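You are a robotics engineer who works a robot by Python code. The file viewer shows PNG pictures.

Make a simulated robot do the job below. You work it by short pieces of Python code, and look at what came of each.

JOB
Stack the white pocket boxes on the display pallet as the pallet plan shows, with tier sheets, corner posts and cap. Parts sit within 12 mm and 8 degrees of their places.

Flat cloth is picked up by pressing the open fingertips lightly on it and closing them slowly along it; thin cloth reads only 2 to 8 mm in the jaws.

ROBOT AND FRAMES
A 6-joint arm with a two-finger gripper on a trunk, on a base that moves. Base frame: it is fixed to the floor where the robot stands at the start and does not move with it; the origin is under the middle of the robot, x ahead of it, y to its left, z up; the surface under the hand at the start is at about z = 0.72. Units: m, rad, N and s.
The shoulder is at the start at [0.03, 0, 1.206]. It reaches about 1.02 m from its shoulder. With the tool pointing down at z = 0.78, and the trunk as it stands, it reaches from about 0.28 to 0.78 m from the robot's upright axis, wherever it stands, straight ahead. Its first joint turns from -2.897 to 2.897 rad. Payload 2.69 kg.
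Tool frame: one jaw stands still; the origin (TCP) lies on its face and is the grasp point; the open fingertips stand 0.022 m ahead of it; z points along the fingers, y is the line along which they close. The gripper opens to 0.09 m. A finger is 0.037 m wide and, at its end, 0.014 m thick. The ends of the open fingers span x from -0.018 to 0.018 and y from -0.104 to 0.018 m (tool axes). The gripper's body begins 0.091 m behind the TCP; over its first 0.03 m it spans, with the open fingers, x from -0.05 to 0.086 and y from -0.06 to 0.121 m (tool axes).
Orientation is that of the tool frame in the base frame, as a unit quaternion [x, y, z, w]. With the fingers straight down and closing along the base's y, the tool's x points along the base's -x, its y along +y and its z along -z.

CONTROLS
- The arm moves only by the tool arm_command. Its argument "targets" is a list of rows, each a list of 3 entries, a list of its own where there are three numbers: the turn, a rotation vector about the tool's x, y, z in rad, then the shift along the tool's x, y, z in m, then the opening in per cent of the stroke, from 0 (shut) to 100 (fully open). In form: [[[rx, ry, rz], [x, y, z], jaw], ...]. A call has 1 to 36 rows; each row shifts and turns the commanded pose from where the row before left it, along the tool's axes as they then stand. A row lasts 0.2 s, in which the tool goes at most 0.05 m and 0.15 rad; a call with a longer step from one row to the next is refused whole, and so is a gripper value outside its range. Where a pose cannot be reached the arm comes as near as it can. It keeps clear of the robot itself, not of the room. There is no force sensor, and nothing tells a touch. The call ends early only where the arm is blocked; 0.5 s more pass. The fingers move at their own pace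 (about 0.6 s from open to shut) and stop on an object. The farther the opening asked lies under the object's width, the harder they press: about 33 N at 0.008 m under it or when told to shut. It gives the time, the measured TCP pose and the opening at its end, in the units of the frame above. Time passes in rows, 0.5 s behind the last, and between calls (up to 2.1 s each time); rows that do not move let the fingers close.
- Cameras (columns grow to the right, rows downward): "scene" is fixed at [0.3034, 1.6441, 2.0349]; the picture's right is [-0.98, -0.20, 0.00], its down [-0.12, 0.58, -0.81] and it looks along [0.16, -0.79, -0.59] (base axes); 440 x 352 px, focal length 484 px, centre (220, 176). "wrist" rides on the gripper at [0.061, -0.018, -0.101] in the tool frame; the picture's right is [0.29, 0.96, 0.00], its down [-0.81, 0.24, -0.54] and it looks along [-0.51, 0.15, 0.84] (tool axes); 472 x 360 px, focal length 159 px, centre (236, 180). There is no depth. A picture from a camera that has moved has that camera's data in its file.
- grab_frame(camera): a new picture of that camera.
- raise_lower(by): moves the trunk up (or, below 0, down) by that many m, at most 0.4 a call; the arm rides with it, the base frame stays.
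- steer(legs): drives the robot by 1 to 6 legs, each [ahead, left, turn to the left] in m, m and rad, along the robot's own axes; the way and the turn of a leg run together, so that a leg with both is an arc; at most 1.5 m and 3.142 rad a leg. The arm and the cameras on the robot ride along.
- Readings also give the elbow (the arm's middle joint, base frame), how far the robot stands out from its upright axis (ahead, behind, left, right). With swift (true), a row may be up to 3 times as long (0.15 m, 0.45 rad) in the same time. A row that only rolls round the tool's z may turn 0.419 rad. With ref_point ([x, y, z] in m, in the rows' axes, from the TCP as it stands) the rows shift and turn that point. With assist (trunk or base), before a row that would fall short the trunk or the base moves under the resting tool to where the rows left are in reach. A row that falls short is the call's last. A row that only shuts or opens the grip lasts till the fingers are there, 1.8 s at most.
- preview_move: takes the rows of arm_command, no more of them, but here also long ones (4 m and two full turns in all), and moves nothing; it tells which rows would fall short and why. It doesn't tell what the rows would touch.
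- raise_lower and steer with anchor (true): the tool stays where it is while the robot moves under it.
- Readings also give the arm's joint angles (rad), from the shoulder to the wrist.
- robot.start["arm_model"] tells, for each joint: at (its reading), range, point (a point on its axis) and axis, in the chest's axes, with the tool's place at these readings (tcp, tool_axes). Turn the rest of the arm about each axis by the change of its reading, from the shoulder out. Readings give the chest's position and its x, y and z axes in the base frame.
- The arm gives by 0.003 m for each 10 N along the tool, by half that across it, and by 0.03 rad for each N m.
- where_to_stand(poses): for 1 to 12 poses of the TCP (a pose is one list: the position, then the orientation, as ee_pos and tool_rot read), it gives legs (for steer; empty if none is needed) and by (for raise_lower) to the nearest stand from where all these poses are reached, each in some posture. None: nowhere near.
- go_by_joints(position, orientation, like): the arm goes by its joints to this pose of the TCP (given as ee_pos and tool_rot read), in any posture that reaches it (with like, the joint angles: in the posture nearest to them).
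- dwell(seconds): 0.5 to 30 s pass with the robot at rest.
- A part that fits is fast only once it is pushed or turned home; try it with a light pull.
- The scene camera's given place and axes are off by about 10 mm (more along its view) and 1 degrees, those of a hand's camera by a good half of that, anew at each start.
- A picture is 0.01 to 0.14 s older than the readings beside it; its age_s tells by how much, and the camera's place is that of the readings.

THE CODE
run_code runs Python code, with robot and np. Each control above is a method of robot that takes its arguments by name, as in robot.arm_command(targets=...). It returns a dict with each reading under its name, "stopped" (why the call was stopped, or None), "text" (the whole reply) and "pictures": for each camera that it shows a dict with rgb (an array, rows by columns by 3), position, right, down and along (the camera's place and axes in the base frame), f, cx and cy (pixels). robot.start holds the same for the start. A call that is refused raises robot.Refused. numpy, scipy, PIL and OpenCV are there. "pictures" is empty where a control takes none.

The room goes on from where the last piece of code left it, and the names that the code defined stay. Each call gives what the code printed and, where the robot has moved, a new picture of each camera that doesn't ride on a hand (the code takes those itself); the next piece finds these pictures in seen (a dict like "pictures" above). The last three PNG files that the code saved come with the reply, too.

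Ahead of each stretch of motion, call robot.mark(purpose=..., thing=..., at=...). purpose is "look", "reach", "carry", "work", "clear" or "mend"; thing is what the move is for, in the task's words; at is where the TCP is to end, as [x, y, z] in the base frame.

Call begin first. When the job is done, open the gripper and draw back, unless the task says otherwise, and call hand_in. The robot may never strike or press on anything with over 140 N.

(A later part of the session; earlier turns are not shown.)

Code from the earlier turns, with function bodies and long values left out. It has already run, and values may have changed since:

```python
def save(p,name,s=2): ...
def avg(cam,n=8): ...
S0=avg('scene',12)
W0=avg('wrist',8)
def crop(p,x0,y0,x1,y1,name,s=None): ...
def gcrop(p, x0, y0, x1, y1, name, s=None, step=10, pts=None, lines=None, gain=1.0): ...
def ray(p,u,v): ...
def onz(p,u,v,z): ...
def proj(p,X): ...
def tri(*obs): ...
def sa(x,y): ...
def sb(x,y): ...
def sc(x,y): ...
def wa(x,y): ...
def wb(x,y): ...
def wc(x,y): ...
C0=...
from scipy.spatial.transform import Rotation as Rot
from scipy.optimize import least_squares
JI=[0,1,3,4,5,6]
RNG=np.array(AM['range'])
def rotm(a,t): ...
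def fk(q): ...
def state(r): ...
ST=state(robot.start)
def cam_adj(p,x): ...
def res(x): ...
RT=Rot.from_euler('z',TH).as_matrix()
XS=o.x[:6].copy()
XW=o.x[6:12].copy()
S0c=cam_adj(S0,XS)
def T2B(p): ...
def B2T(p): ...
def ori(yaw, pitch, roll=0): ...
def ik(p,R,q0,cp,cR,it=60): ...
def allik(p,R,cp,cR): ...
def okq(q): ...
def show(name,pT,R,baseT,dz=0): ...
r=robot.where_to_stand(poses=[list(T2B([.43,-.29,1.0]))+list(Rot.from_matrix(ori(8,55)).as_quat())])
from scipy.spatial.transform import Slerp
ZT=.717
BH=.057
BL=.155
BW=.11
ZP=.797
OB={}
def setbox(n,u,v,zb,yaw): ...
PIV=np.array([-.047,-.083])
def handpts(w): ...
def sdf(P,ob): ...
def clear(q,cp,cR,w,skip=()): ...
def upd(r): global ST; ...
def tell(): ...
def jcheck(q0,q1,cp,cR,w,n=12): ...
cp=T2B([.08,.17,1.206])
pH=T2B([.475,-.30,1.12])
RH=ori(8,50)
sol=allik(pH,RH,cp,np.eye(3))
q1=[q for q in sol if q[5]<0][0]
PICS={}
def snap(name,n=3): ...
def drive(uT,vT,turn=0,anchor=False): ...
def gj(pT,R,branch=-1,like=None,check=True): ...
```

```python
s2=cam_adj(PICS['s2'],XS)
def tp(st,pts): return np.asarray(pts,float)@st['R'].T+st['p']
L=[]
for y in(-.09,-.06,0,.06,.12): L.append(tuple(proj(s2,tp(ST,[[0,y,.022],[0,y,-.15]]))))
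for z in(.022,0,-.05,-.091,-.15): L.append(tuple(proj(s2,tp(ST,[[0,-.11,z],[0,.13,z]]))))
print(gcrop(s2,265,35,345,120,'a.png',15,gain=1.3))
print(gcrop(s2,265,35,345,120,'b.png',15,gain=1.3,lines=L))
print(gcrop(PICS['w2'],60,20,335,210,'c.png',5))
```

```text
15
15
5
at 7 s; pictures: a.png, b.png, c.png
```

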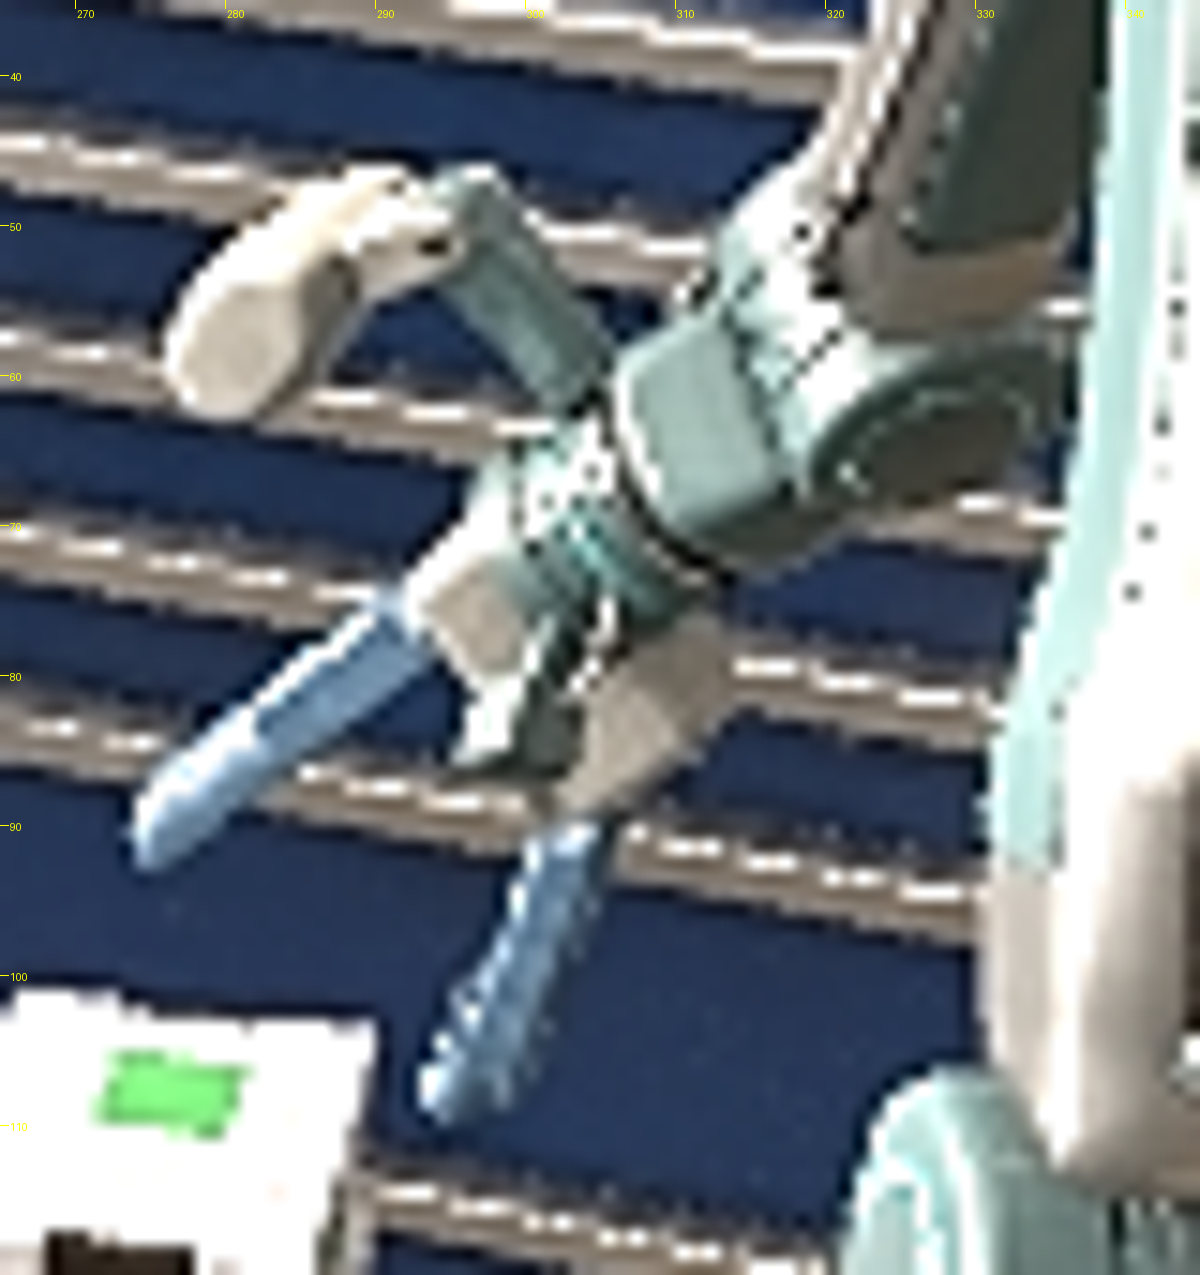

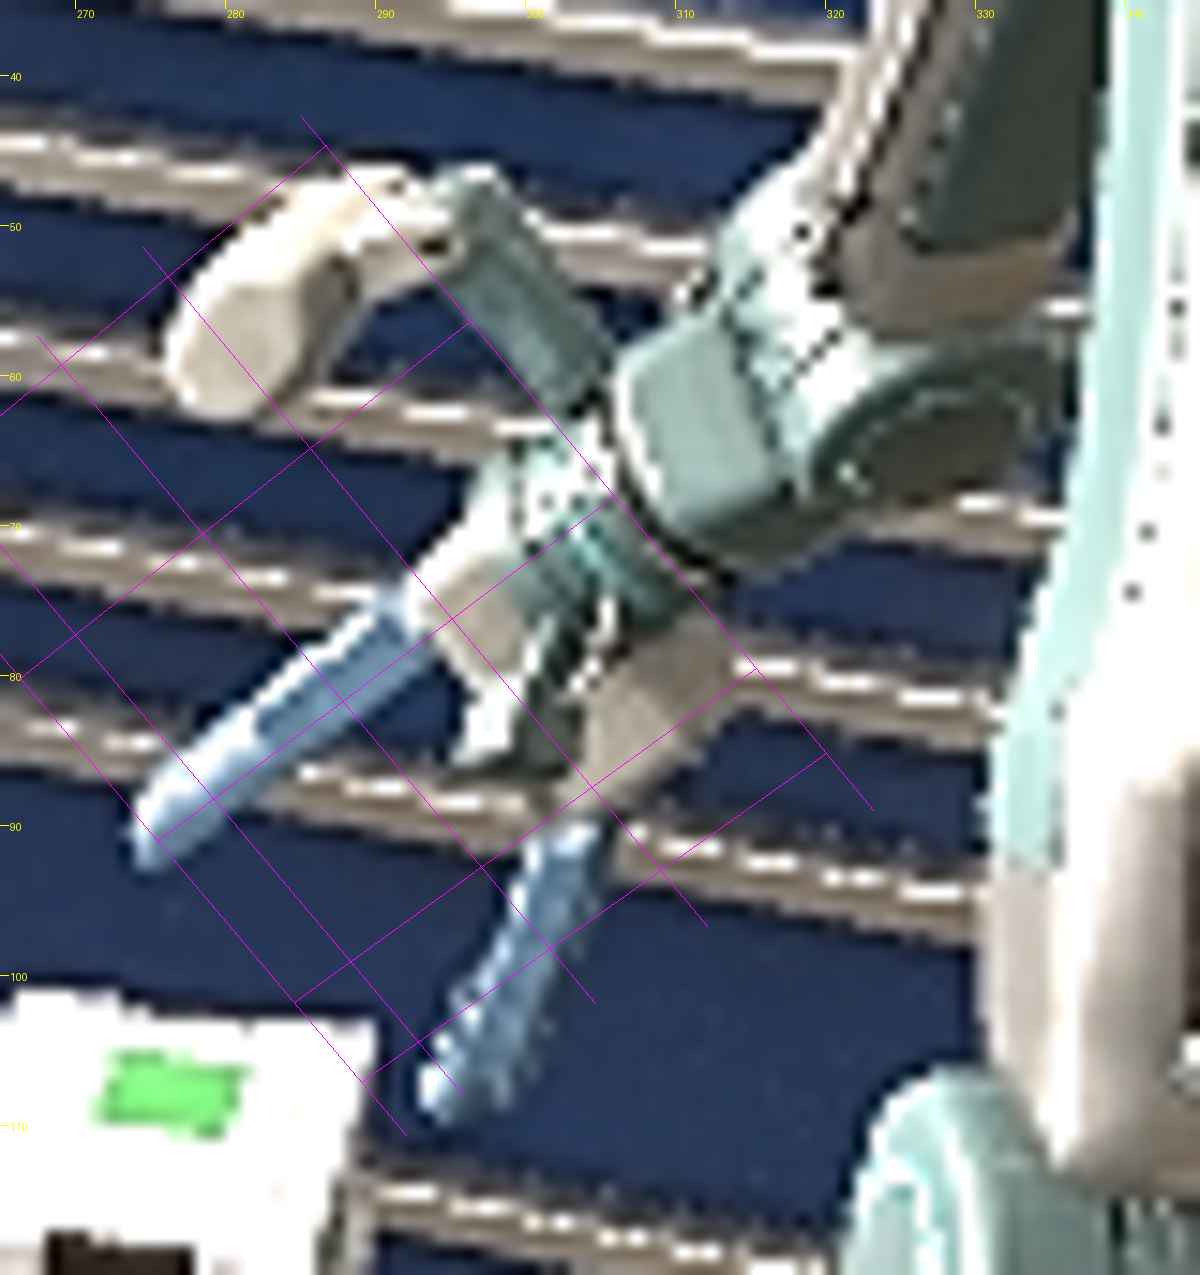

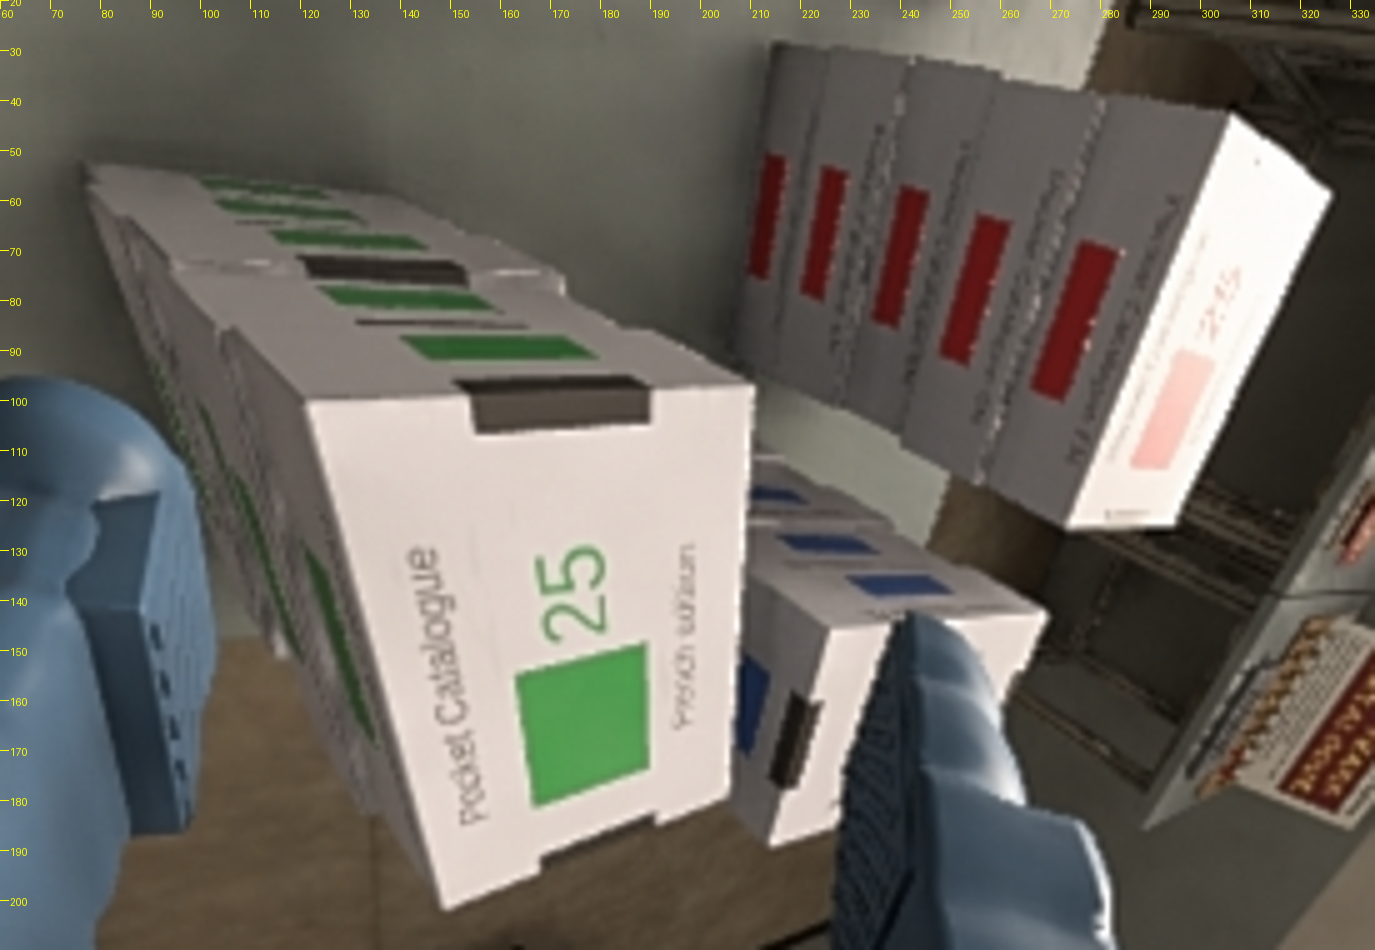

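```python
print(gcrop(PICS['w1'],90,30,300,205,'a.png',7))
print(gcrop(PICS['w1'],245,60,405,240,'b.png',8))
print(gcrop(PICS['s2'],180,85,300,180,'c.png',12))
```

```text
7
8
12
at 7 s; pictures: a.png, b.png, c.png
```

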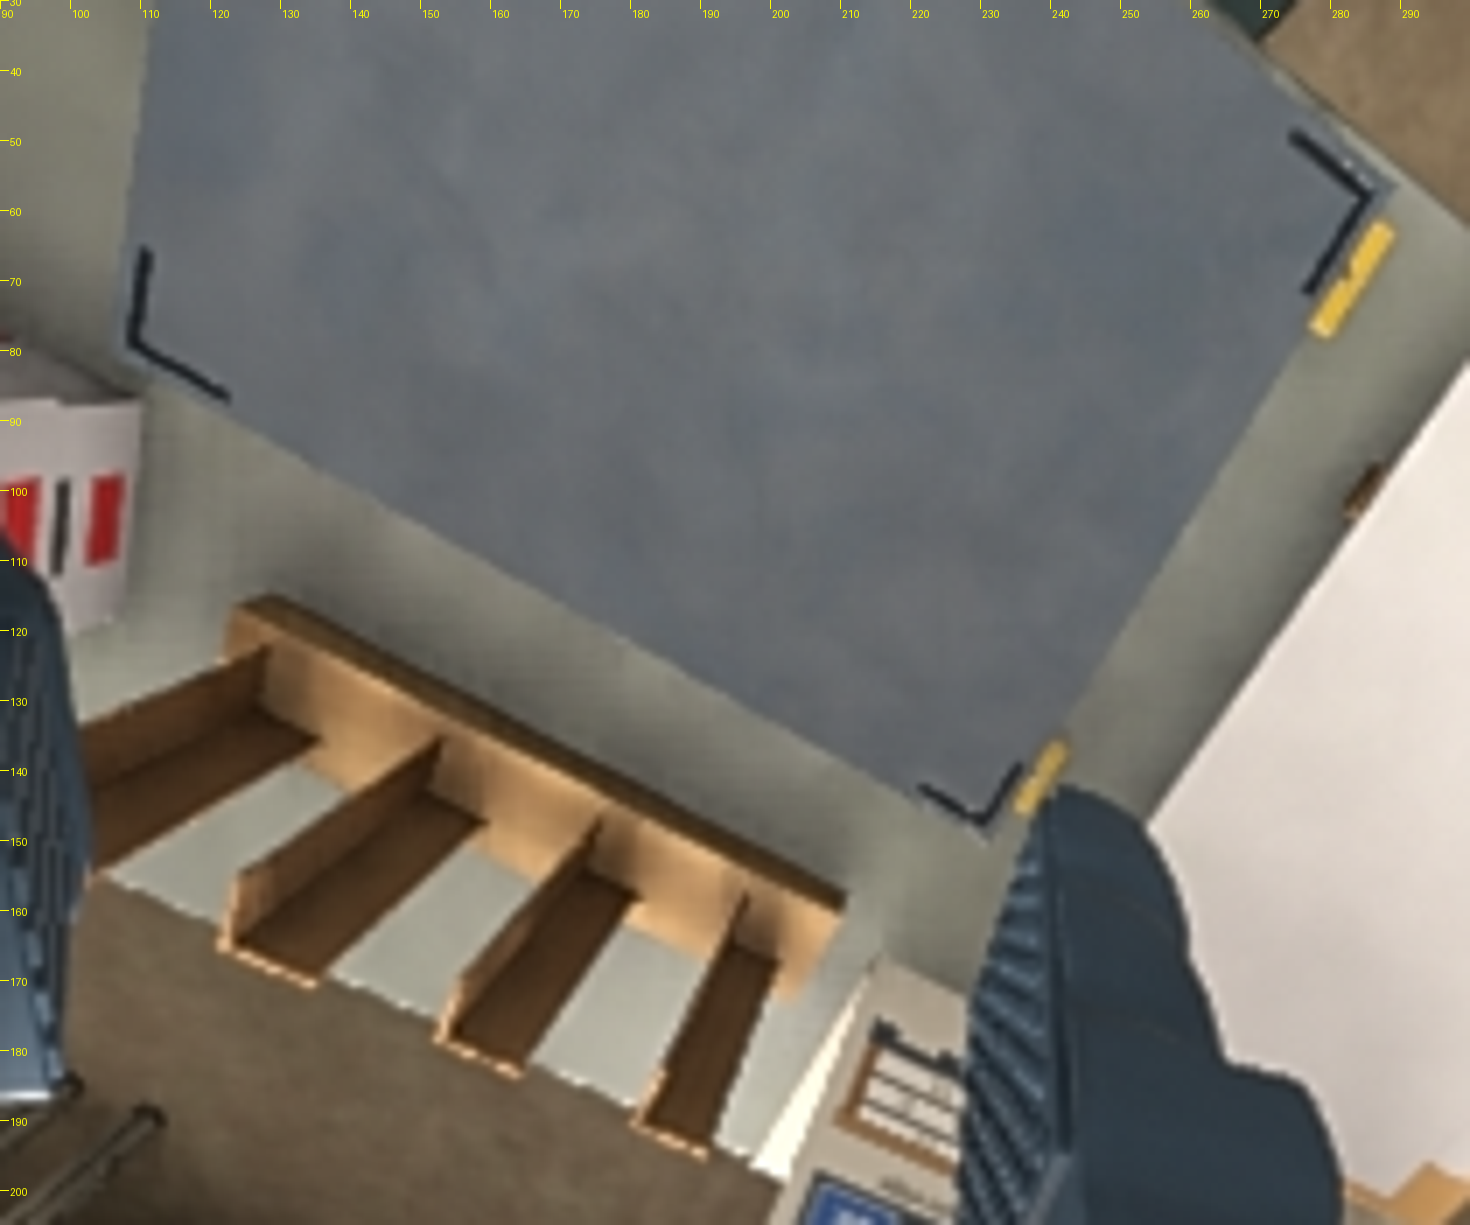

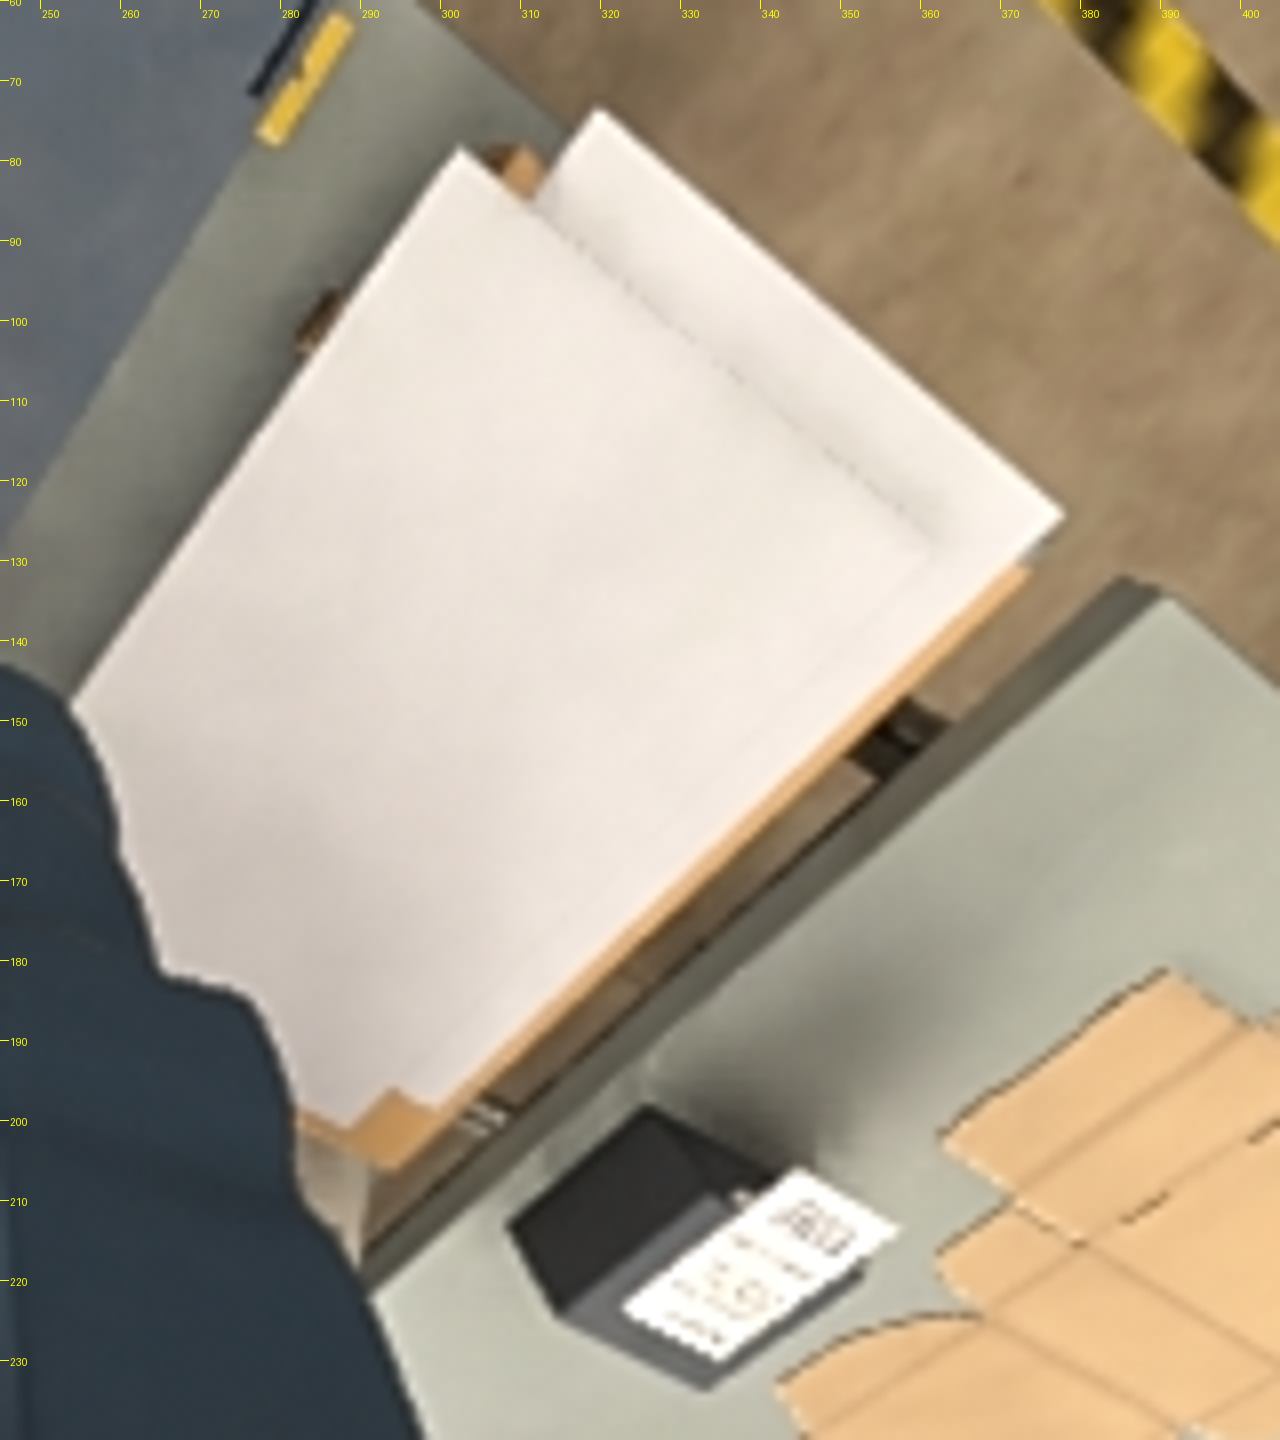

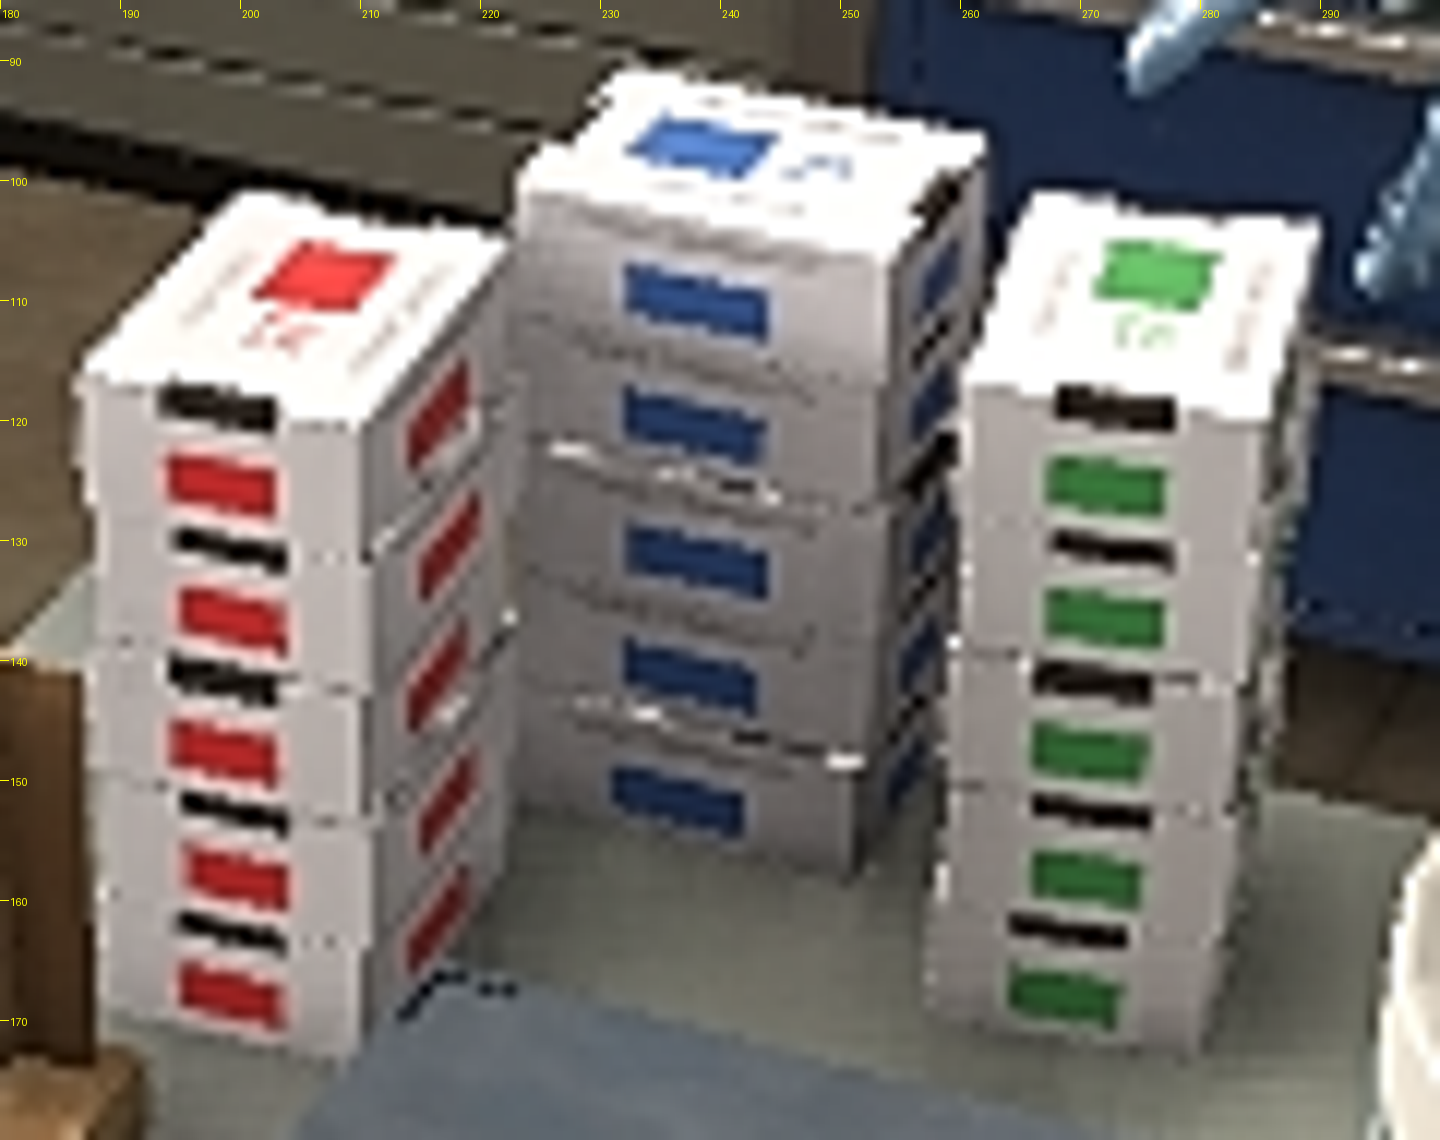

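```python
PICS['s0']=S0
def z1a(x,y): return (90+x/7,30+y/7)
def z1b(x,y): return (245+x/8,60+y/8)
def z2(x,y): return (60+x/5,20+y/5)
def zs(x,y): return (180+x/12,85+y/12)
PAR={} # name: [value, prior mean, prior sd]
def par(n,v,sd=None): PAR[n]=[v,v,sd]
for i,sd in enumerate([.007,.007,.012,.014,.014,.014]): par('xs%d'%i,0,sd)
for i,sd in enumerate([.004,.004,.005,.008,.008,.008]): par('xw%d'%i,0,sd)
par('k1',0,1e-4);par('zt',.72,.005);par('zp',.797,.05);par('bh',.057,.01);par('bl',.155,.02);par('bw',.11,.02)
par('pu',.4965,.1);par('pv',.242,.1);par('pa',0,.1);par('su',.142,.05);par('sv',.192,.05);par('sl',.033,.02)
for n,(u,v,a) in dict(g4=(.461,-.198,98),g0=(.461,-.198,98),r4=(.745,-.066,93),r0=(.745,-.066,93),b4=(.642,-.246,0),b0=(.642,-.246,0)).items():
    par(n+'u',u,.03);par(n+'v',v,.03);par(n+'a',np.radians(a),.15)
for n,(u,v) in dict(s1=(.545,.65),s2=(.51,.684),cp=(.547,.68)).items(): par(n+'u',u,.05);par(n+'v',v,.05);par(n+'a',0,.05)
par('shl',.375,.03);par('shw',.274,.03);par('cl',.40,.03);par('cw',.30,.03);par('zc',.77,.02)
par('ou',.79,.05);par('ov',.096,.05);par('od',.08,.03);par('oz',.928,.03);par('ol',.034,.02);par('ohz',.745,.02);par('oa',0,.03)
def r2(a,x,y): return np.array([np.cos(a)*x-np.sin(a)*y,np.sin(a)*x+np.cos(a)*y])
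def mpt(P,n):
    k=n[0]
    if k=='slot': # su sign, sv sign, leg (0 corner,1 along u,2 along v)
        _,a,b,l=n; xy=r2(P['pa'],a*(P['su']-(l==1)*P['sl']),b*(P['sv']-(l==2)*P['sl']))+[P['pu'],P['pv']]; return np.r_[xy,P['zp']]
    if k=='box':
        _,b,sx,sy,top=n; xy=r2(P[b+'a'],sx*P['bl']/2,sy*P['bw']/2)+[P[b+'u'],P[b+'v']]; return np.r_[xy,P['zt']+(int(b[1])+top)*P['bh']]
    if k=='sheet':
        _,b,sx,sy=n; L,W=(P['cl'],P['cw']) if b=='cp' else (P['shl'],P['shw']); xy=r2(P[b+'a'],sx*L/2,sy*W/2)+[P[b+'u'],P[b+'v']]; return np.r_[xy,P['zc']+dict(cp=0,s2=.0015,s1=.003)[b]]
    if k=='post':
        _,i,l,top=n; xy=r2(P['oa'],-(l==1)*P['ol'],i*P['od']+(l==2)*P['ol'])+[P['ou'],P['ov']]; return np.r_[xy,P['oz'] if top else P['ohz']]
    if k=='free': return np.array([P[n[1]+c] for c in 'uvz'])
OBS=[]
def ob(pic,n,uv,sd=.5): OBS.append((pic,n,np.array(uv,float),sd))
def free(n,X):
    for c,x in zip('uvz',X): par(n+c,x,.3)
free('lab1',(.6,.93,.85));free('lab2',(.6,1.0,.85))
M={'slotNR':('slot',-1,-1,0),'slotNL':('slot',-1,1,0),'slotFR':('slot',1,-1,0),'sh1_NR':('sheet','s1',-1,-1),'sh2_NR':('sheet','s2',-1,-1),'sh2_NL':('sheet','s2',-1,1),'sh1_NL':('sheet','s1',-1,1),'cap_FL':('sheet','cp',1,1),'cap_NL':('sheet','cp',-1,1),
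'red_topNL':('box','r4',1,1,1),'red_topFL':('box','r4',1,-1,1),'grn_topFL':('box','g4',1,-1,1),'grn_botFL':('box','g0',1,-1,0),'grn_botNL':('box','g0',1,1,0),'blu_botNL':('box','b0',-1,1,0),'red_botNL':('box','r0',1,1,0),'post1':('post',0,0,1),'lab1':('free','lab1'),'lab2':('free','lab2')}
for k,n in M.items(): ob('s0',n,C0[k][0]);ob('w0',n,C0[k][1],.4)
for n,uv in [(('slot',1,1,0),sa(120,687)),(('sheet','s2',1,1),sb(168,580)),(('sheet','s1',1,1),sb(147,490)),(('sheet','s1',1,-1),sb(480,101)),(('sheet','cp',-1,-1),sb(1203,381)),
 (('box','g4',1,1,1),zs(1268,418)),(('box','g4',-1,1,1),zs(1322,222)),(('box','g4',-1,-1,1),zs(1035,192)),(('box','r4',-1,1,1),zs(512,238)),(('box','r4',-1,-1,1),zs(245,191)),
 (('box','b4',-1,1,1),zs(886,257)),(('box','b4',-1,-1,1),zs(988,135)),(('box','b4',1,1,1),zs(512,187)),(('box','b4',1,-1,1),zs(625,66)),
 (('post',1,0,1),sc(324,583)),(('post',2,0,1),sc(232,672)),(('post',3,0,1),sc(130,768))]: ob('s0',n,uv)
for n,uv in [(('slot',-1,-1,1),wa(351,298)),(('slot',-1,-1,2),wa(482,256)),(('slot',-1,1,1),wa(1133,846)),(('slot',-1,1,2),wa(1130,734)),(('slot',1,-1,1),wa(169,817)),(('slot',1,-1,2),wa(224,917)),(('sheet','s1',1,1),wc(350,1001))]: ob('w0',n,uv,.4)
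for n,uv in [(('slot',1,-1,0),z1a(134,343)),(('slot',1,-1,1),z1a(146,248)),(('slot',1,-1,2),z1a(229,398)),(('slot',1,1,0),z1a(981,821)),(('slot',1,1,1),z1a(1021,765)),(('slot',1,1,2),z1a(919,787)),(('slot',-1,1,0),z1a(1366,197)),(('slot',-1,1,1),z1a(1308,293)),(('slot',-1,1,2),z1a(1292,134)),
 (('post',1,0,1),z1a(225,944)),(('post',2,0,1),z1a(439,1038)),(('post',3,0,1),z1a(637,1121)),(('post',1,2,1),z1a(315,985)),(('post',2,2,1),z1a(520,1074)),(('post',3,2,1),z1a(707,1154)),(('post',1,1,1),z1a(240,875)),
 (('post',0,1,0),z1a(268,647)),(('post',1,1,0),z1a(440,738)),(('post',2,1,0),z1a(600,820)),(('post',3,1,0),z1a(747,894)),(('post',0,2,0),z1a(322,739)),(('post',1,2,0),z1a(487,821)),(('post',2,2,0),z1a(641,895)),(('post',3,2,0),z1a(781,962)),
 (('box','r0',1,1,0),z1a(143,398)),(('sheet','s1',-1,-1),z1b(460,147)),(('sheet','s2',-1,-1),z1b(598,107)),(('sheet','s2',-1,1),z1b(1066,515)),(('sheet','s1',-1,1),z1b(938,545)),(('sheet','cp',-1,1),z1b(1032,573)),(('sheet','cp',-1,-1),z1b(526,146)),(('sheet','cp',1,1),z1b(393,1172)),(('sheet','s1',1,1),z1b(347,1128)),(('free','lab1'),z1b(799,1166)),(('free','lab2'),z1b(903,1229))]: ob('w1',n,uv,.4)
for n,uv in [(('box','g4',1,1,1),z2(307,403)),(('box','g4',1,-1,1),z2(754,385)),(('box','g4',-1,1,1),z2(444,910)),(('box','g4',-1,-1,1),z2(730,795)),(('box','g4',1,1,0),z2(229,329)),(('box','g0',1,1,0),z2(83,163)),
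 (('box','r4',1,1,1),z2(1231,113)),(('box','r4',1,-1,1),z2(1333,192)),(('box','r4',-1,1,1),z2(1064,529)),(('box','r4',-1,-1,1),z2(1176,525)),(('box','r0',1,1,0),z2(773,42)),
 (('box','b4',-1,1,1),z2(830,628)),(('box','b4',1,1,1),z2(1048,611)),(('box','b4',-1,-1,1),z2(769,847))]: ob('w2',n,uv,.4)
OBS.append(('s2',('tool',),None,None)); OBS.pop()
def picam(P,pic):
    p=PICS[pic]
    if pic[0]=='s': return cam_adj(p,np.array([P['xs%d'%i] for i in range(6)]))
    x=np.array([P['xw%d'%i]+P.get(pic+'_%d'%i,0) for i in range(6)]); return cam_adj(p,x)
def projk(c,X,k1):
    uv=proj(c,X)
    if k1==0: return uv
    d=(uv-[c['cx'],c['cy']])/c['f']; return np.array([c['cx'],c['cy']])+c['f']*d*(1+k1*(d**2).sum(-1,keepdims=True))
def solve(verbose=True,sdp=(.0006,.002)):
    for pic in set(o[0] for o in OBS):
        if pic[0]!='s' and pic+'_0' not in PAR:
            for i in range(6): par(pic+'_%d'%i,0,sdp[i//3])
    names=list(PAR);x0=np.array([PAR[n][0] for n in names]);mu=np.array([PAR[n][1] for n in names]);sd=np.array([PAR[n][2] for n in names])
    def f(x):
        P=dict(zip(names,x));cams={pic:picam(P,pic) for pic in set(o[0] for o in OBS)}
        r=[(projk(cams[pic],RT@mpt(P,n),0 if pic[0]=='s' else P['k1'])-uv)/s for pic,n,uv,s in OBS]
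        return np.r_[np.concatenate(r),(x-mu)/sd]
    o=least_squares(f,x0,loss='soft_l1',f_scale=1.5,x_scale=np.minimum(sd,.01),max_nfev=25)
    for n,x in zip(names,o.x): PAR[n][0]=x
    C=np.sqrt(np.diag(np.linalg.inv(o.jac.T@o.jac)))
    if verbose:
        print('cost',o.cost,len(OBS))
        print(' '.join('%s=%.4f(%.1f)'%(n,x,c*1000) for n,x,c in zip(names,o.x,C) if '_' not in n))
        for i,(pic,n,uv,s) in enumerate(OBS):
            if np.abs(o.fun[2*i:2*i+2]).max()>2.5: print(pic,n,np.round(o.fun[2*i:2*i+2]*s,1))
    return dict(zip(names,o.x))
P=solve()
PAR['k1'][2]=.05;P=solve()
```

```text
cost 34.50776395659067 111
xs0=0.0018(5.7) xs1=-0.0005(4.9) xs2=0.0038(8.6) xs3=-0.0004(2.3) xs4=0.0153(2.8) xs5=0.0045(3.3) xw0=-0.0001(1.7) xw1=0.0032(1.7) xw2=0.0007(2.9) xw3=-0.0123(2.5) xw4=0.0085(2.8) xw5=-0.0092(3.0) k1=-0.0000(0.1) zt=0.7183(3.5) zp=0.8013(3.5) bh=0.0566(0.4) bl=0.1549(1.1) bw=0.1102(0.8) pu=0.4949(1.8) pv=0.2446(1.4) pa=0.0055(3.6) su=0.1422(0.7) sv=0.1921(0.9) sl=0.0350(0.4) g4u=0.4613(1.7) g4v=-0.1936(1.8) g4a=1.7562(5.0) g0u=0.4618(2.0) g0v=-0.1959(2.0) g0a=1.7290(11.8) r4u=0.7461(2.5) r4v=-0.0596(2.0) r4a=1.6343(6.6) r0u=0.7467(10.4) r0v=-0.0621(8.1) r0a=1.6142(135.7) b4u=0.6374(2.5) b4v=-0.2400(2.3) b4a=0.0128(7.9) b0u=0.6412(8.0) b0v=-0.2417(10.7) b0a=-0.0072(135.7) s1u=0.5427(2.8) s1v=0.6507(2.6) s1a=0.0047(4.3) s2u=0.5074(2.9) s2v=0.6858(2.8) s2a=0.0060(4.7) cpu=0.5422(2.9) cpv=0.6860(2.8) cpa=0.0074(4.5) shl=0.3731(2.0) shw=0.2730(1.6) cl=0.3998(2.3) cw=0.2986(2.1) zc=0.7731(3.6) ou=0.7913(2.8) ov=0.1001(2.1) od=0.0851(0.5) oz=0.9265(3.5) ol=0.0336(0.6) ohz=0.7519(4.3) oa=0.0036(5.7) lab1u=0.5937(3.6) lab1v=0.9331(4.0) lab1z=0.8521(3.7) lab2u=0.5938(3.8) lab2v=1.0107(4.3) lab2z=0.8537(3.8)
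cost 34.44065776716373 111
xs0=0.0016(5.7) xs1=-0.0006(4.9) xs2=0.0033(8.7) xs3=-0.0005(2.3) xs4=0.0153(2.8) xs5=0.0043(3.3) xw0=-0.0001(1.7) xw1=0.0033(1.8) xw2=0.0009(3.0) xw3=-0.0123(2.5) xw4=0.0087(2.8) xw5=-0.0093(3.0) k1=-0.0008(2.2) zt=0.7183(3.5) zp=0.8014(3.5) bh=0.0566(0.4) bl=0.1550(1.1) bw=0.1102(0.8) pu=0.4950(1.8) pv=0.2447(1.4) pa=0.0056(3.6) su=0.1422(0.7) sv=0.1921(0.9) sl=0.0350(0.4) g4u=0.4614(1.8) g4v=-0.1938(1.9) g4a=1.7566(5.1) g0u=0.4618(2.0) g0v=-0.1959(2.0) g0a=1.7298(12.0) r4u=0.7463(2.6) r4v=-0.0596(2.0) r4a=1.6346(6.6) r0u=0.7468(10.5) r0v=-0.0621(8.1) r0a=1.6140(135.7) b4u=0.6376(2.6) b4v=-0.2401(2.4) b4a=0.0131(8.0) b0u=0.6413(8.0) b0v=-0.2418(10.7) b0a=-0.0071(135.7) s1u=0.5427(2.8) s1v=0.6509(2.7) s1a=0.0049(4.3) s2u=0.5074(2.9) s2v=0.6861(2.8) s2a=0.0064(4.8) cpu=0.5422(2.9) cpv=0.6862(2.8) cpa=0.0076(4.6) shl=0.3732(2.0) shw=0.2731(1.6) cl=0.3999(2.3) cw=0.2987(2.1) zc=0.7732(3.6) ou=0.7913(2.8) ov=0.1003(2.1) od=0.0851(0.5) oz=0.9266(3.5) ol=0.0336(0.6) ohz=0.7520(4.3) oa=0.0037(5.7) lab1u=0.5936(3.6) lab1v=0.9334(4.0) lab1z=0.8522(3.7) lab2u=0.5938(3.8) lab2v=1.0110(4.3) lab2z=0.8539(3.8)
at 7 s; pictures: none, as the robot has not moved
```

```python
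PAR['k1'][0]=0;PAR['k1'][2]=1e-5
def sync():
    global XS,XW,ZT,BH,ZP
    XS=np.array([P['xs%d'%i] for i in range(6)]);XW=np.array([P['xw%d'%i] for i in range(6)]);ZT=P['zt'];BH=P['bh'];ZP=P['zp']
sync()
BOX={}
def putbox(n,u,v,zb,yaw): BOX[n]=np.array([u,v,zb,yaw]); setbox(n,u,v,zb,yaw)
for c in 'grb':
    for k in range(5): putbox(c+str(k),P[c+'4u'],P[c+'4v'],ZT+k*BH,np.degrees(P[c+'4a']))
OB['pallet']=(np.array([P['pu'],P['pv'],(ZT+ZP)/2]),np.array([.15,.2,(ZP-ZT)/2]),0)
OB['posts']=(np.array([.775,.245,(ZT+.927)/2]),np.array([.02,.147,(.927-ZT)/2]),0)
PIV=np.array([-.052,-.087])
def handpts(w):
    P=[];lab=[]
    def add(l,x,y,z): P.append((x,y,z));lab.append(l)
    a=np.arcsin(np.clip((w+.009+PIV[0])/.104,-1,1)); d=np.array([-np.sin(a),np.cos(a)]); nn=np.array([d[1],-d[0]])
    for x in(-.0185,0,.0185):
        for z in np.linspace(-.09,.022,8): add('fix',x,0,z);add('fix',x,.018,min(z,.016))
        for s in np.linspace(0,.108,8):
            for h in(-.009,.009): y,z=PIV+d*s+nn*h; add('mov',x,y,z)
    for x in(-.024,.024):
        for y,z in((-.066,-.08),(-.066,-.1),(-.066,-.14)): add('hinge',x,y,z)
    for z in(-.091,-.12,-.15):
        for x in(-.05,0,.04):
            for y in(-.04,0,.03,.075,.121): add('body',x,y,z)
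    for x in(.045,.065,.086):
        for y in(-.038,.002):
            for z in(-.091,-.13): add('cam',x,y,z)
    return np.array(P),[str(l) for l in lab]
def WP(p,R,jaw=None,v=.2,w=.65,hard=False,hold=0): return dict(p=T2B(p),R=R,jaw=jaw,v=v,w=w,hard=hard,hold=hold)
JAW=100.
def plan(wps):
    poses=[];cur=dict(p=ST['p'],R=ST['R'],jaw=JAW);piece=[cur]
    for i,wp in enumerate(wps):
        wp=dict(wp)
        if wp['jaw'] is None: wp['jaw']=piece[-1]['jaw']
        piece.append(wp)
        if wp['hard'] or wp['hold'] or i==len(wps)-1:
            T=[0]
            for a,b in zip(piece,piece[1:]):
                T.append(T[-1]+max(np.linalg.norm(b['p']-a['p'])/b['v'],Rot.from_matrix(a['R'].T@b['R']).magnitude()/b['w'],1e-3))
            n=max(1,int(np.ceil(T[-1]/.2-1e-6)));ts=np.linspace(0,T[-1],n+1)
            Pp=np.array([np.interp(ts,T,[w['p'][k] for w in piece]) for k in range(3)]).T
            Qs=Slerp(T,Rot.from_matrix([w['R'] for w in piece]))(ts).as_quat()
            for k in range(1,len(Qs)):
                if Qs[k]@Qs[k-1]<0: Qs[k]*=-1
            Jw=np.interp(ts,T,[w['jaw'] for w in piece])
            A=np.c_[Pp,Qs,Jw]
            if n>=3: A=np.vstack([A[:1],A,A[-1:]]);A=np.vstack([A[:1],(A[1:-1]+A[2:])/2])[[0]+list(range(1,n+1))+[n+1]]
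            for a in A[1:]: poses.append((a[:3],Rot.from_quat(a[3:7]).as_matrix(),a[7]))
            for k in range(wp['hold']): poses.append(poses[-1])
            piece=[wp]
    return poses
def torows(poses,p,R):
    rows=[]
    for p2,R2,j in poses:
        rows.append([Rot.from_matrix(R.T@R2).as_rotvec().tolist(),(R.T@(p2-p)).tolist(),float(np.clip(j,0,100))]);p,R=p2,R2
    return rows
def vet(poses,skip=(),held=None,wfix=None):
    q=ST['q'].copy();best={};mj=0;lim=9;bad=[]
    for i,(p,R,j) in enumerate(poses):
        q2,e=ik(p,R,q,ST['cp'],ST['cR']);mj=max(mj,np.abs(q2-q).max());q=q2
        m=np.minimum(q-RNG[:,0],RNG[:,1]-q)[JI];lim=min(lim,m.min())
        if e>1e-3 or m.min()<0: bad.append((i,np.round(q,2).tolist(),round(e,3)))
        for d,n,l in clear(q,ST['cp'],ST['cR'],wfix if wfix is not None else j*.0009,skip)[:4]:
            if d<best.get(n,(9,))[0]: best[n]=(d,n,l,i)
        if held is not None:
            H=(held@R.T+p)@RT
            for n,o in OB.items():
                if n in skip: continue
                d=round(float(sdf(H,o).min()),3)
                if d<best.get('held-'+n,(9,))[0]: best['held-'+n]=(d,n,'HELD',i)
    print('rows',len(poses),'max dq %.2f'%mj,'limit margin %.2f'%lim,'end q',np.round(q,2),'near',sorted(best.values())[:5],'BAD '+str(bad[:3]) if bad else '')
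    return not bad,sorted(best.values())[0][0]
def go(wps,skip=(),held=None,dry=False,minc=0.002,wfix=None):
    global JAW
    poses=plan(wps);ok,c=vet(poses,skip,held,wfix)
    if dry: return poses
    assert ok and c>=minc,'not run'
    rows=torows(poses,ST['p'],ST['R'])
    k=int(np.ceil(len(rows)/36));n=int(np.ceil(len(rows)/k))
    for i in range(0,len(rows),n):
        r=upd(robot.arm_command(targets=rows[i:i+n]));JAW=rows[i:i+n][-1][2]
        if r['stopped']: print(r['text']);raise RuntimeError('stopped')
    e=ST['p']-poses[-1][0];print('err mm',np.round(RT.T@e*1000,1),'deg %.2f'%np.degrees(Rot.from_matrix(poses[-1][1].T@ST['R']).magnitude()),end=' ');tell()
    return r
def dirv(a): return np.array([np.cos(np.radians(a)),np.sin(np.radians(a)),0])
UP=np.array([0,0,1.])
b=BOX['g4'];d=dirv(b[3]);f=dirv(b[3]-90);top=np.r_[b[:2],b[2]+BH]
Rh=ori(b[3]-90,55)
ph=top-d*(BL/2+.0185+.014)+f*.012-UP*.004
robot.mark(purpose='reach',thing='top green FR pocket box',at=T2B(ph).tolist())
go([WP(ph+UP*.07+d*.02,Rh,0),WP(ph+UP*.03,Rh,0,v=.12),WP(ph,Rh,0,v=.1)])
snap('w3');save(PICS['w3'],'a.png',3)
s=cam_adj(avg('scene',3),XS);gcrop(s,255,55,345,135,'b.png',13,gain=1.1)
```

```text
rows 9 max dq 0.13 limit margin 0.22 end q [ 1.35  0.76  0.    1.76 -2.14 -0.71  2.61] near [(0.012, 'g4', 'mov', 6), (0.034, 'g3', 'mov', 8), (0.044, 'b4', 'fix', 7), (0.065, 'b3', 'fix', 8), (0.158, 'g2', 'mov', 2)] 
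err mm [ 0.1  1.5 -1. ] deg 0.39 t 8.8 T [ 0.4937 -0.2982  0.9961] yaw 11.0 pitch 54.7 roll 0.4 w 0.0005 q [ 1.35  0.75  0.    1.77 -2.13 -0.72  2.59] base [0.0795 0.1658] 0.002 cz 1.2056
at 9 s; pictures: scene, a.png, b.png
```

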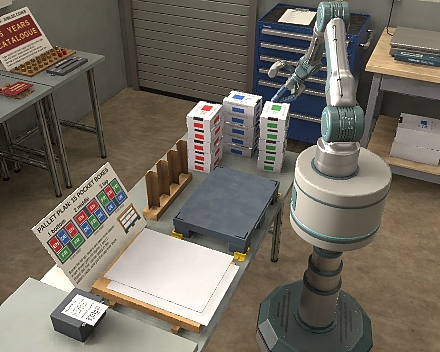

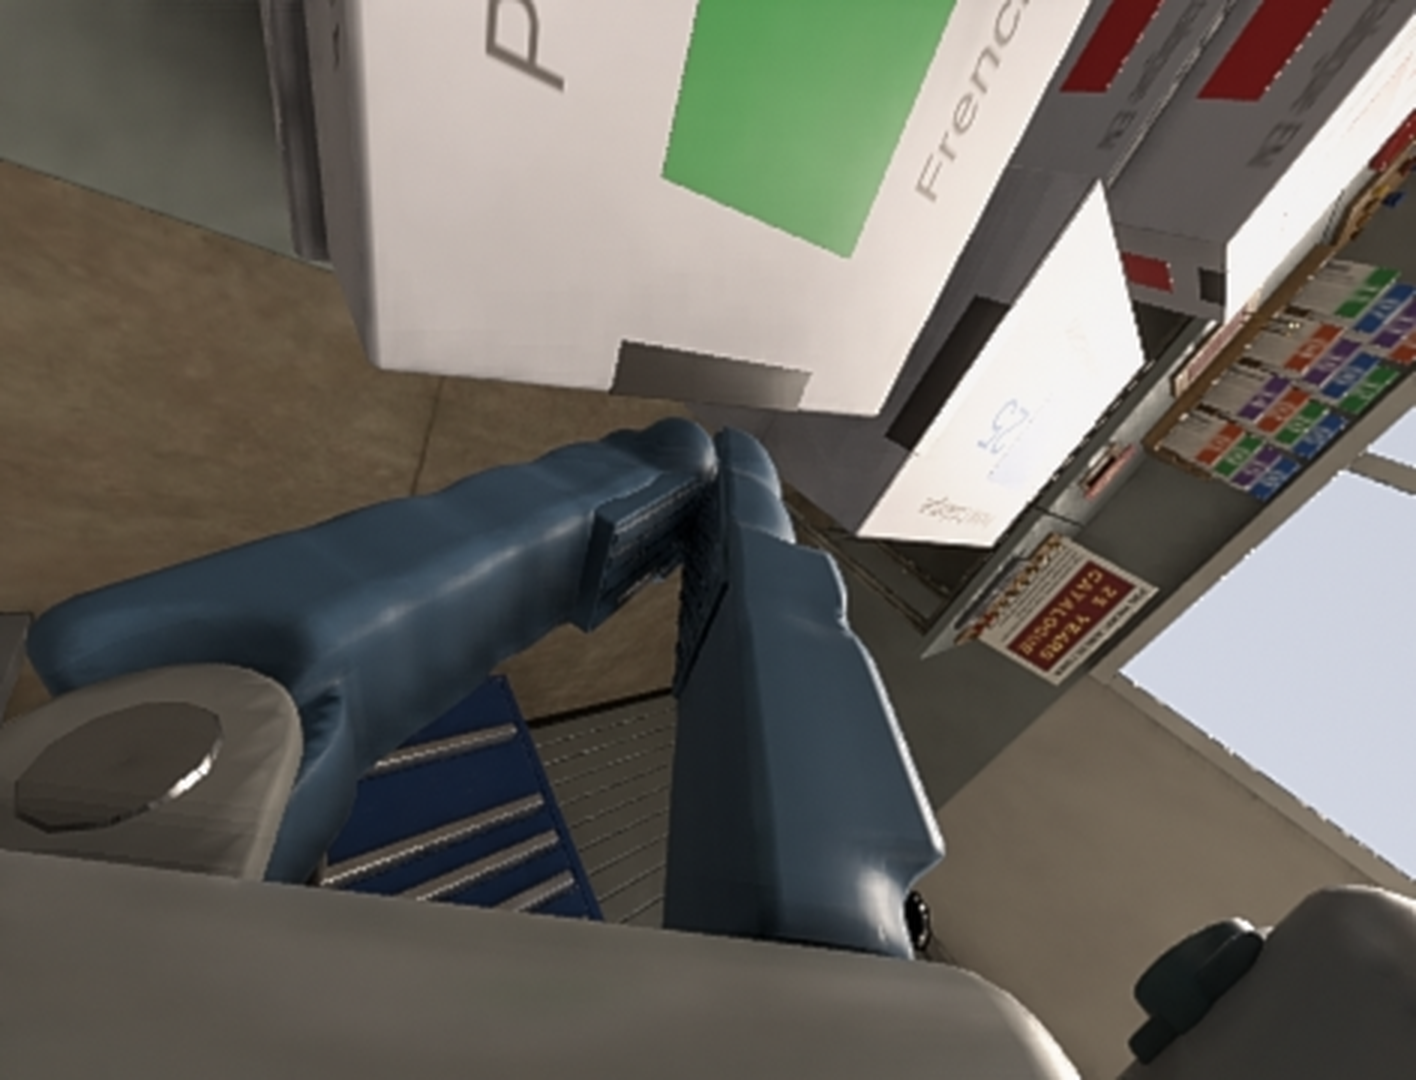

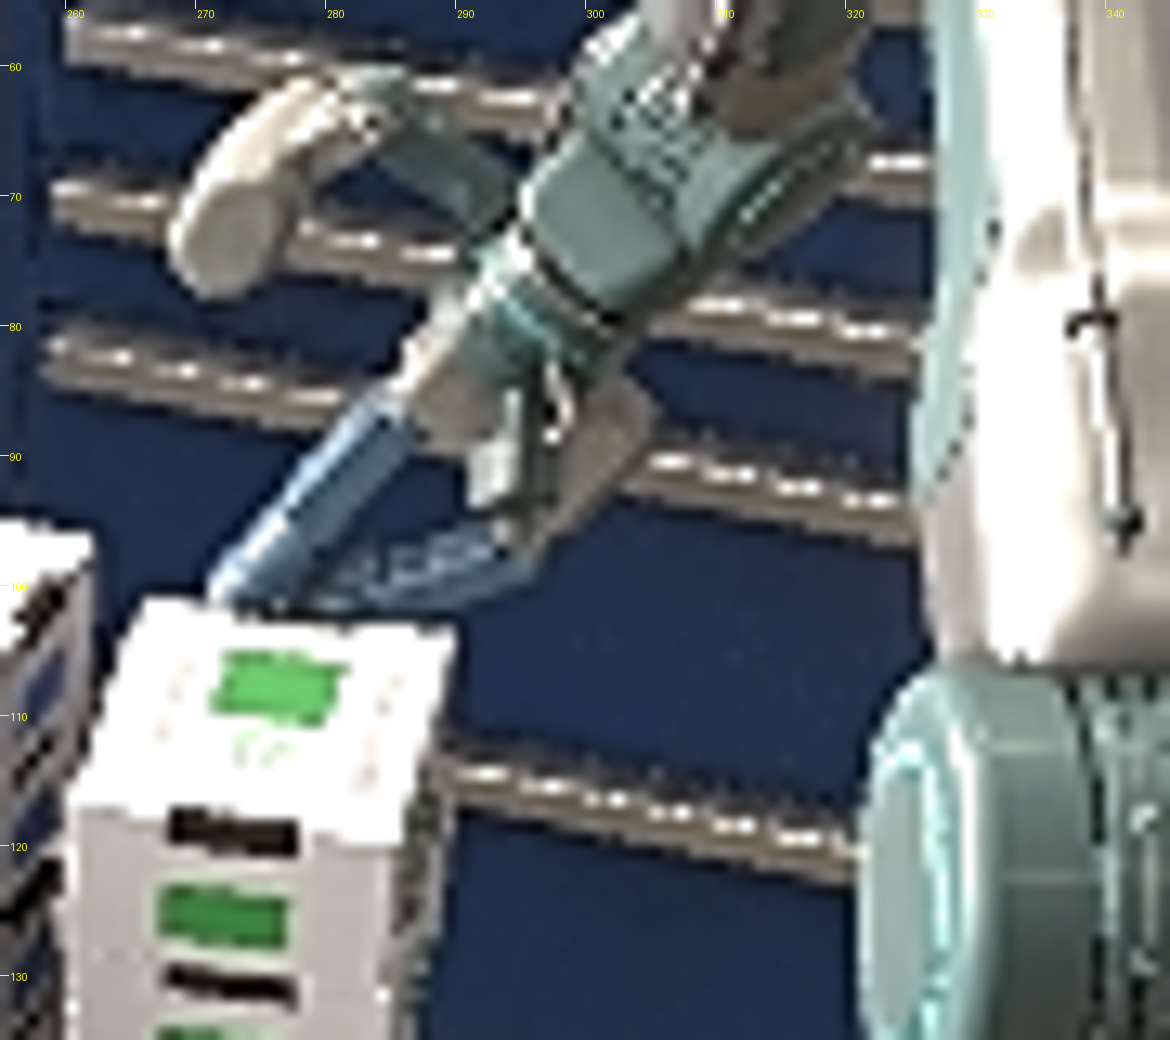

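```python
def z3(x,y): return (x/3,y/3)
for n,uv in [(('box','g4',-1,1,1),z3(380,369)),(('box','g4',-1,-1,1),z3(878,416)),(('box','b4',-1,1,1),z3(1101,178)),(('box','b4',-1,-1,1),z3(857,536)),(('box','b4',1,-1,1),z3(993,547)),(('box','b4',1,1,1),z3(1145,360)),(('box','r4',-1,1,1),z3(1226,245))]: ob('w3',n,uv,.5)
P=solve();sync()
def boxcorners(b):
    u,v,zb,a=b;return np.array([np.r_[r2(np.radians(a),sx*BL/2,sy*BW/2)+[u,v],zb+t*BH] for t in(0,1) for sx,sy in((1,1),(1,-1),(-1,-1),(-1,1))])
EDG=[(0,1),(1,2),(2,3),(3,0),(4,5),(5,6),(6,7),(7,4),(0,4),(1,5),(2,6),(3,7)]
def seglines(c,X,edges):
    L=[]
    for i,j in edges:
        a,b=X[i],X[j];za=(a-c['position'])@c['along'];zb=(b-c['position'])@c['along']
        if za<.01 and zb<.01: continue
        if za<.01: a=a+(b-a)*(.01-za)/(zb-za)
        if zb<.01: b=b+(a-b)*(.01-zb)/(za-zb)
        L.append((tuple(proj(c,a)),tuple(proj(c,b))))
    return L
def boxlines(c,b,edges=EDG): return seglines(c,boxcorners(b)@RT.T,edges)
for c in 'grb':
    for k in range(5): putbox(c+str(k),P[c+'4u'],P[c+'4v'],ZT+k*BH,np.degrees(P[c+'4a']))
c=picam(P,'w3');L=sum([boxlines(c,BOX[n]) for n in('g4','b4','r4')],[])
L+=seglines(c,tp(ST,[[.0185,0,.022],[-.0185,0,.022],[-.0185,0,-.04],[.0185,0,-.04]]),EDG[:4])
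gcrop(c,0,0,472,300,'a.png',3,step=20,lines=L,gain=1.2)
gcrop(c,170,120,300,250,'b.png',9,lines=L,gain=2.5)
```

```text
cost 39.032875900714366 118
xs0=0.0039(5.7) xs1=-0.0003(4.9) xs2=0.0022(7.4) xs3=-0.0008(2.3) xs4=0.0139(2.7) xs5=0.0023(3.0) xw0=-0.0005(1.6) xw1=0.0038(1.5) xw2=0.0012(2.9) xw3=-0.0102(2.3) xw4=0.0109(2.3) xw5=-0.0106(2.6) k1=-0.0000(0.0) zt=0.7172(3.3) zp=0.8004(3.4) bh=0.0566(0.3) bl=0.1551(0.6) bw=0.1104(0.6) pu=0.4950(1.8) pv=0.2450(1.3) pa=0.0079(3.2) su=0.1423(0.6) sv=0.1922(0.8) sl=0.0350(0.4) g4u=0.4627(1.4) g4v=-0.1940(1.4) g4a=1.7601(3.8) g0u=0.4631(1.7) g0v=-0.1962(1.6) g0a=1.7332(11.6) r4u=0.7477(2.0) r4v=-0.0589(1.8) r4a=1.6378(5.8) r0u=0.7475(10.4) r0v=-0.0617(8.1) r0a=1.6122(135.8) b4u=0.6397(1.8) b4v=-0.2405(1.7) b4a=0.0176(4.8) b0u=0.6423(7.9) b0v=-0.2418(10.6) b0a=-0.0086(135.7) s1u=0.5418(2.8) s1v=0.6517(2.3) s1a=0.0070(3.9) s2u=0.5064(2.8) s2v=0.6869(2.4) s2a=0.0085(4.4) cpu=0.5412(2.9) cpv=0.6870(2.4) cpa=0.0095(4.2) shl=0.3734(1.8) shw=0.2734(1.4) cl=0.4001(2.1) cw=0.2990(2.0) zc=0.7723(3.5) ou=0.7922(2.5) ov=0.1010(2.0) od=0.0852(0.5) oz=0.9254(3.5) ol=0.0336(0.6) ohz=0.7501(4.1) oa=0.0057(5.4) lab1u=0.5923(3.4) lab1v=0.9345(3.4) lab1z=0.8512(3.6) lab2u=0.5923(3.7) lab2v=1.0121(3.7) lab2z=0.8528(3.6)
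at 9 s; pictures: a.png, b.png
```

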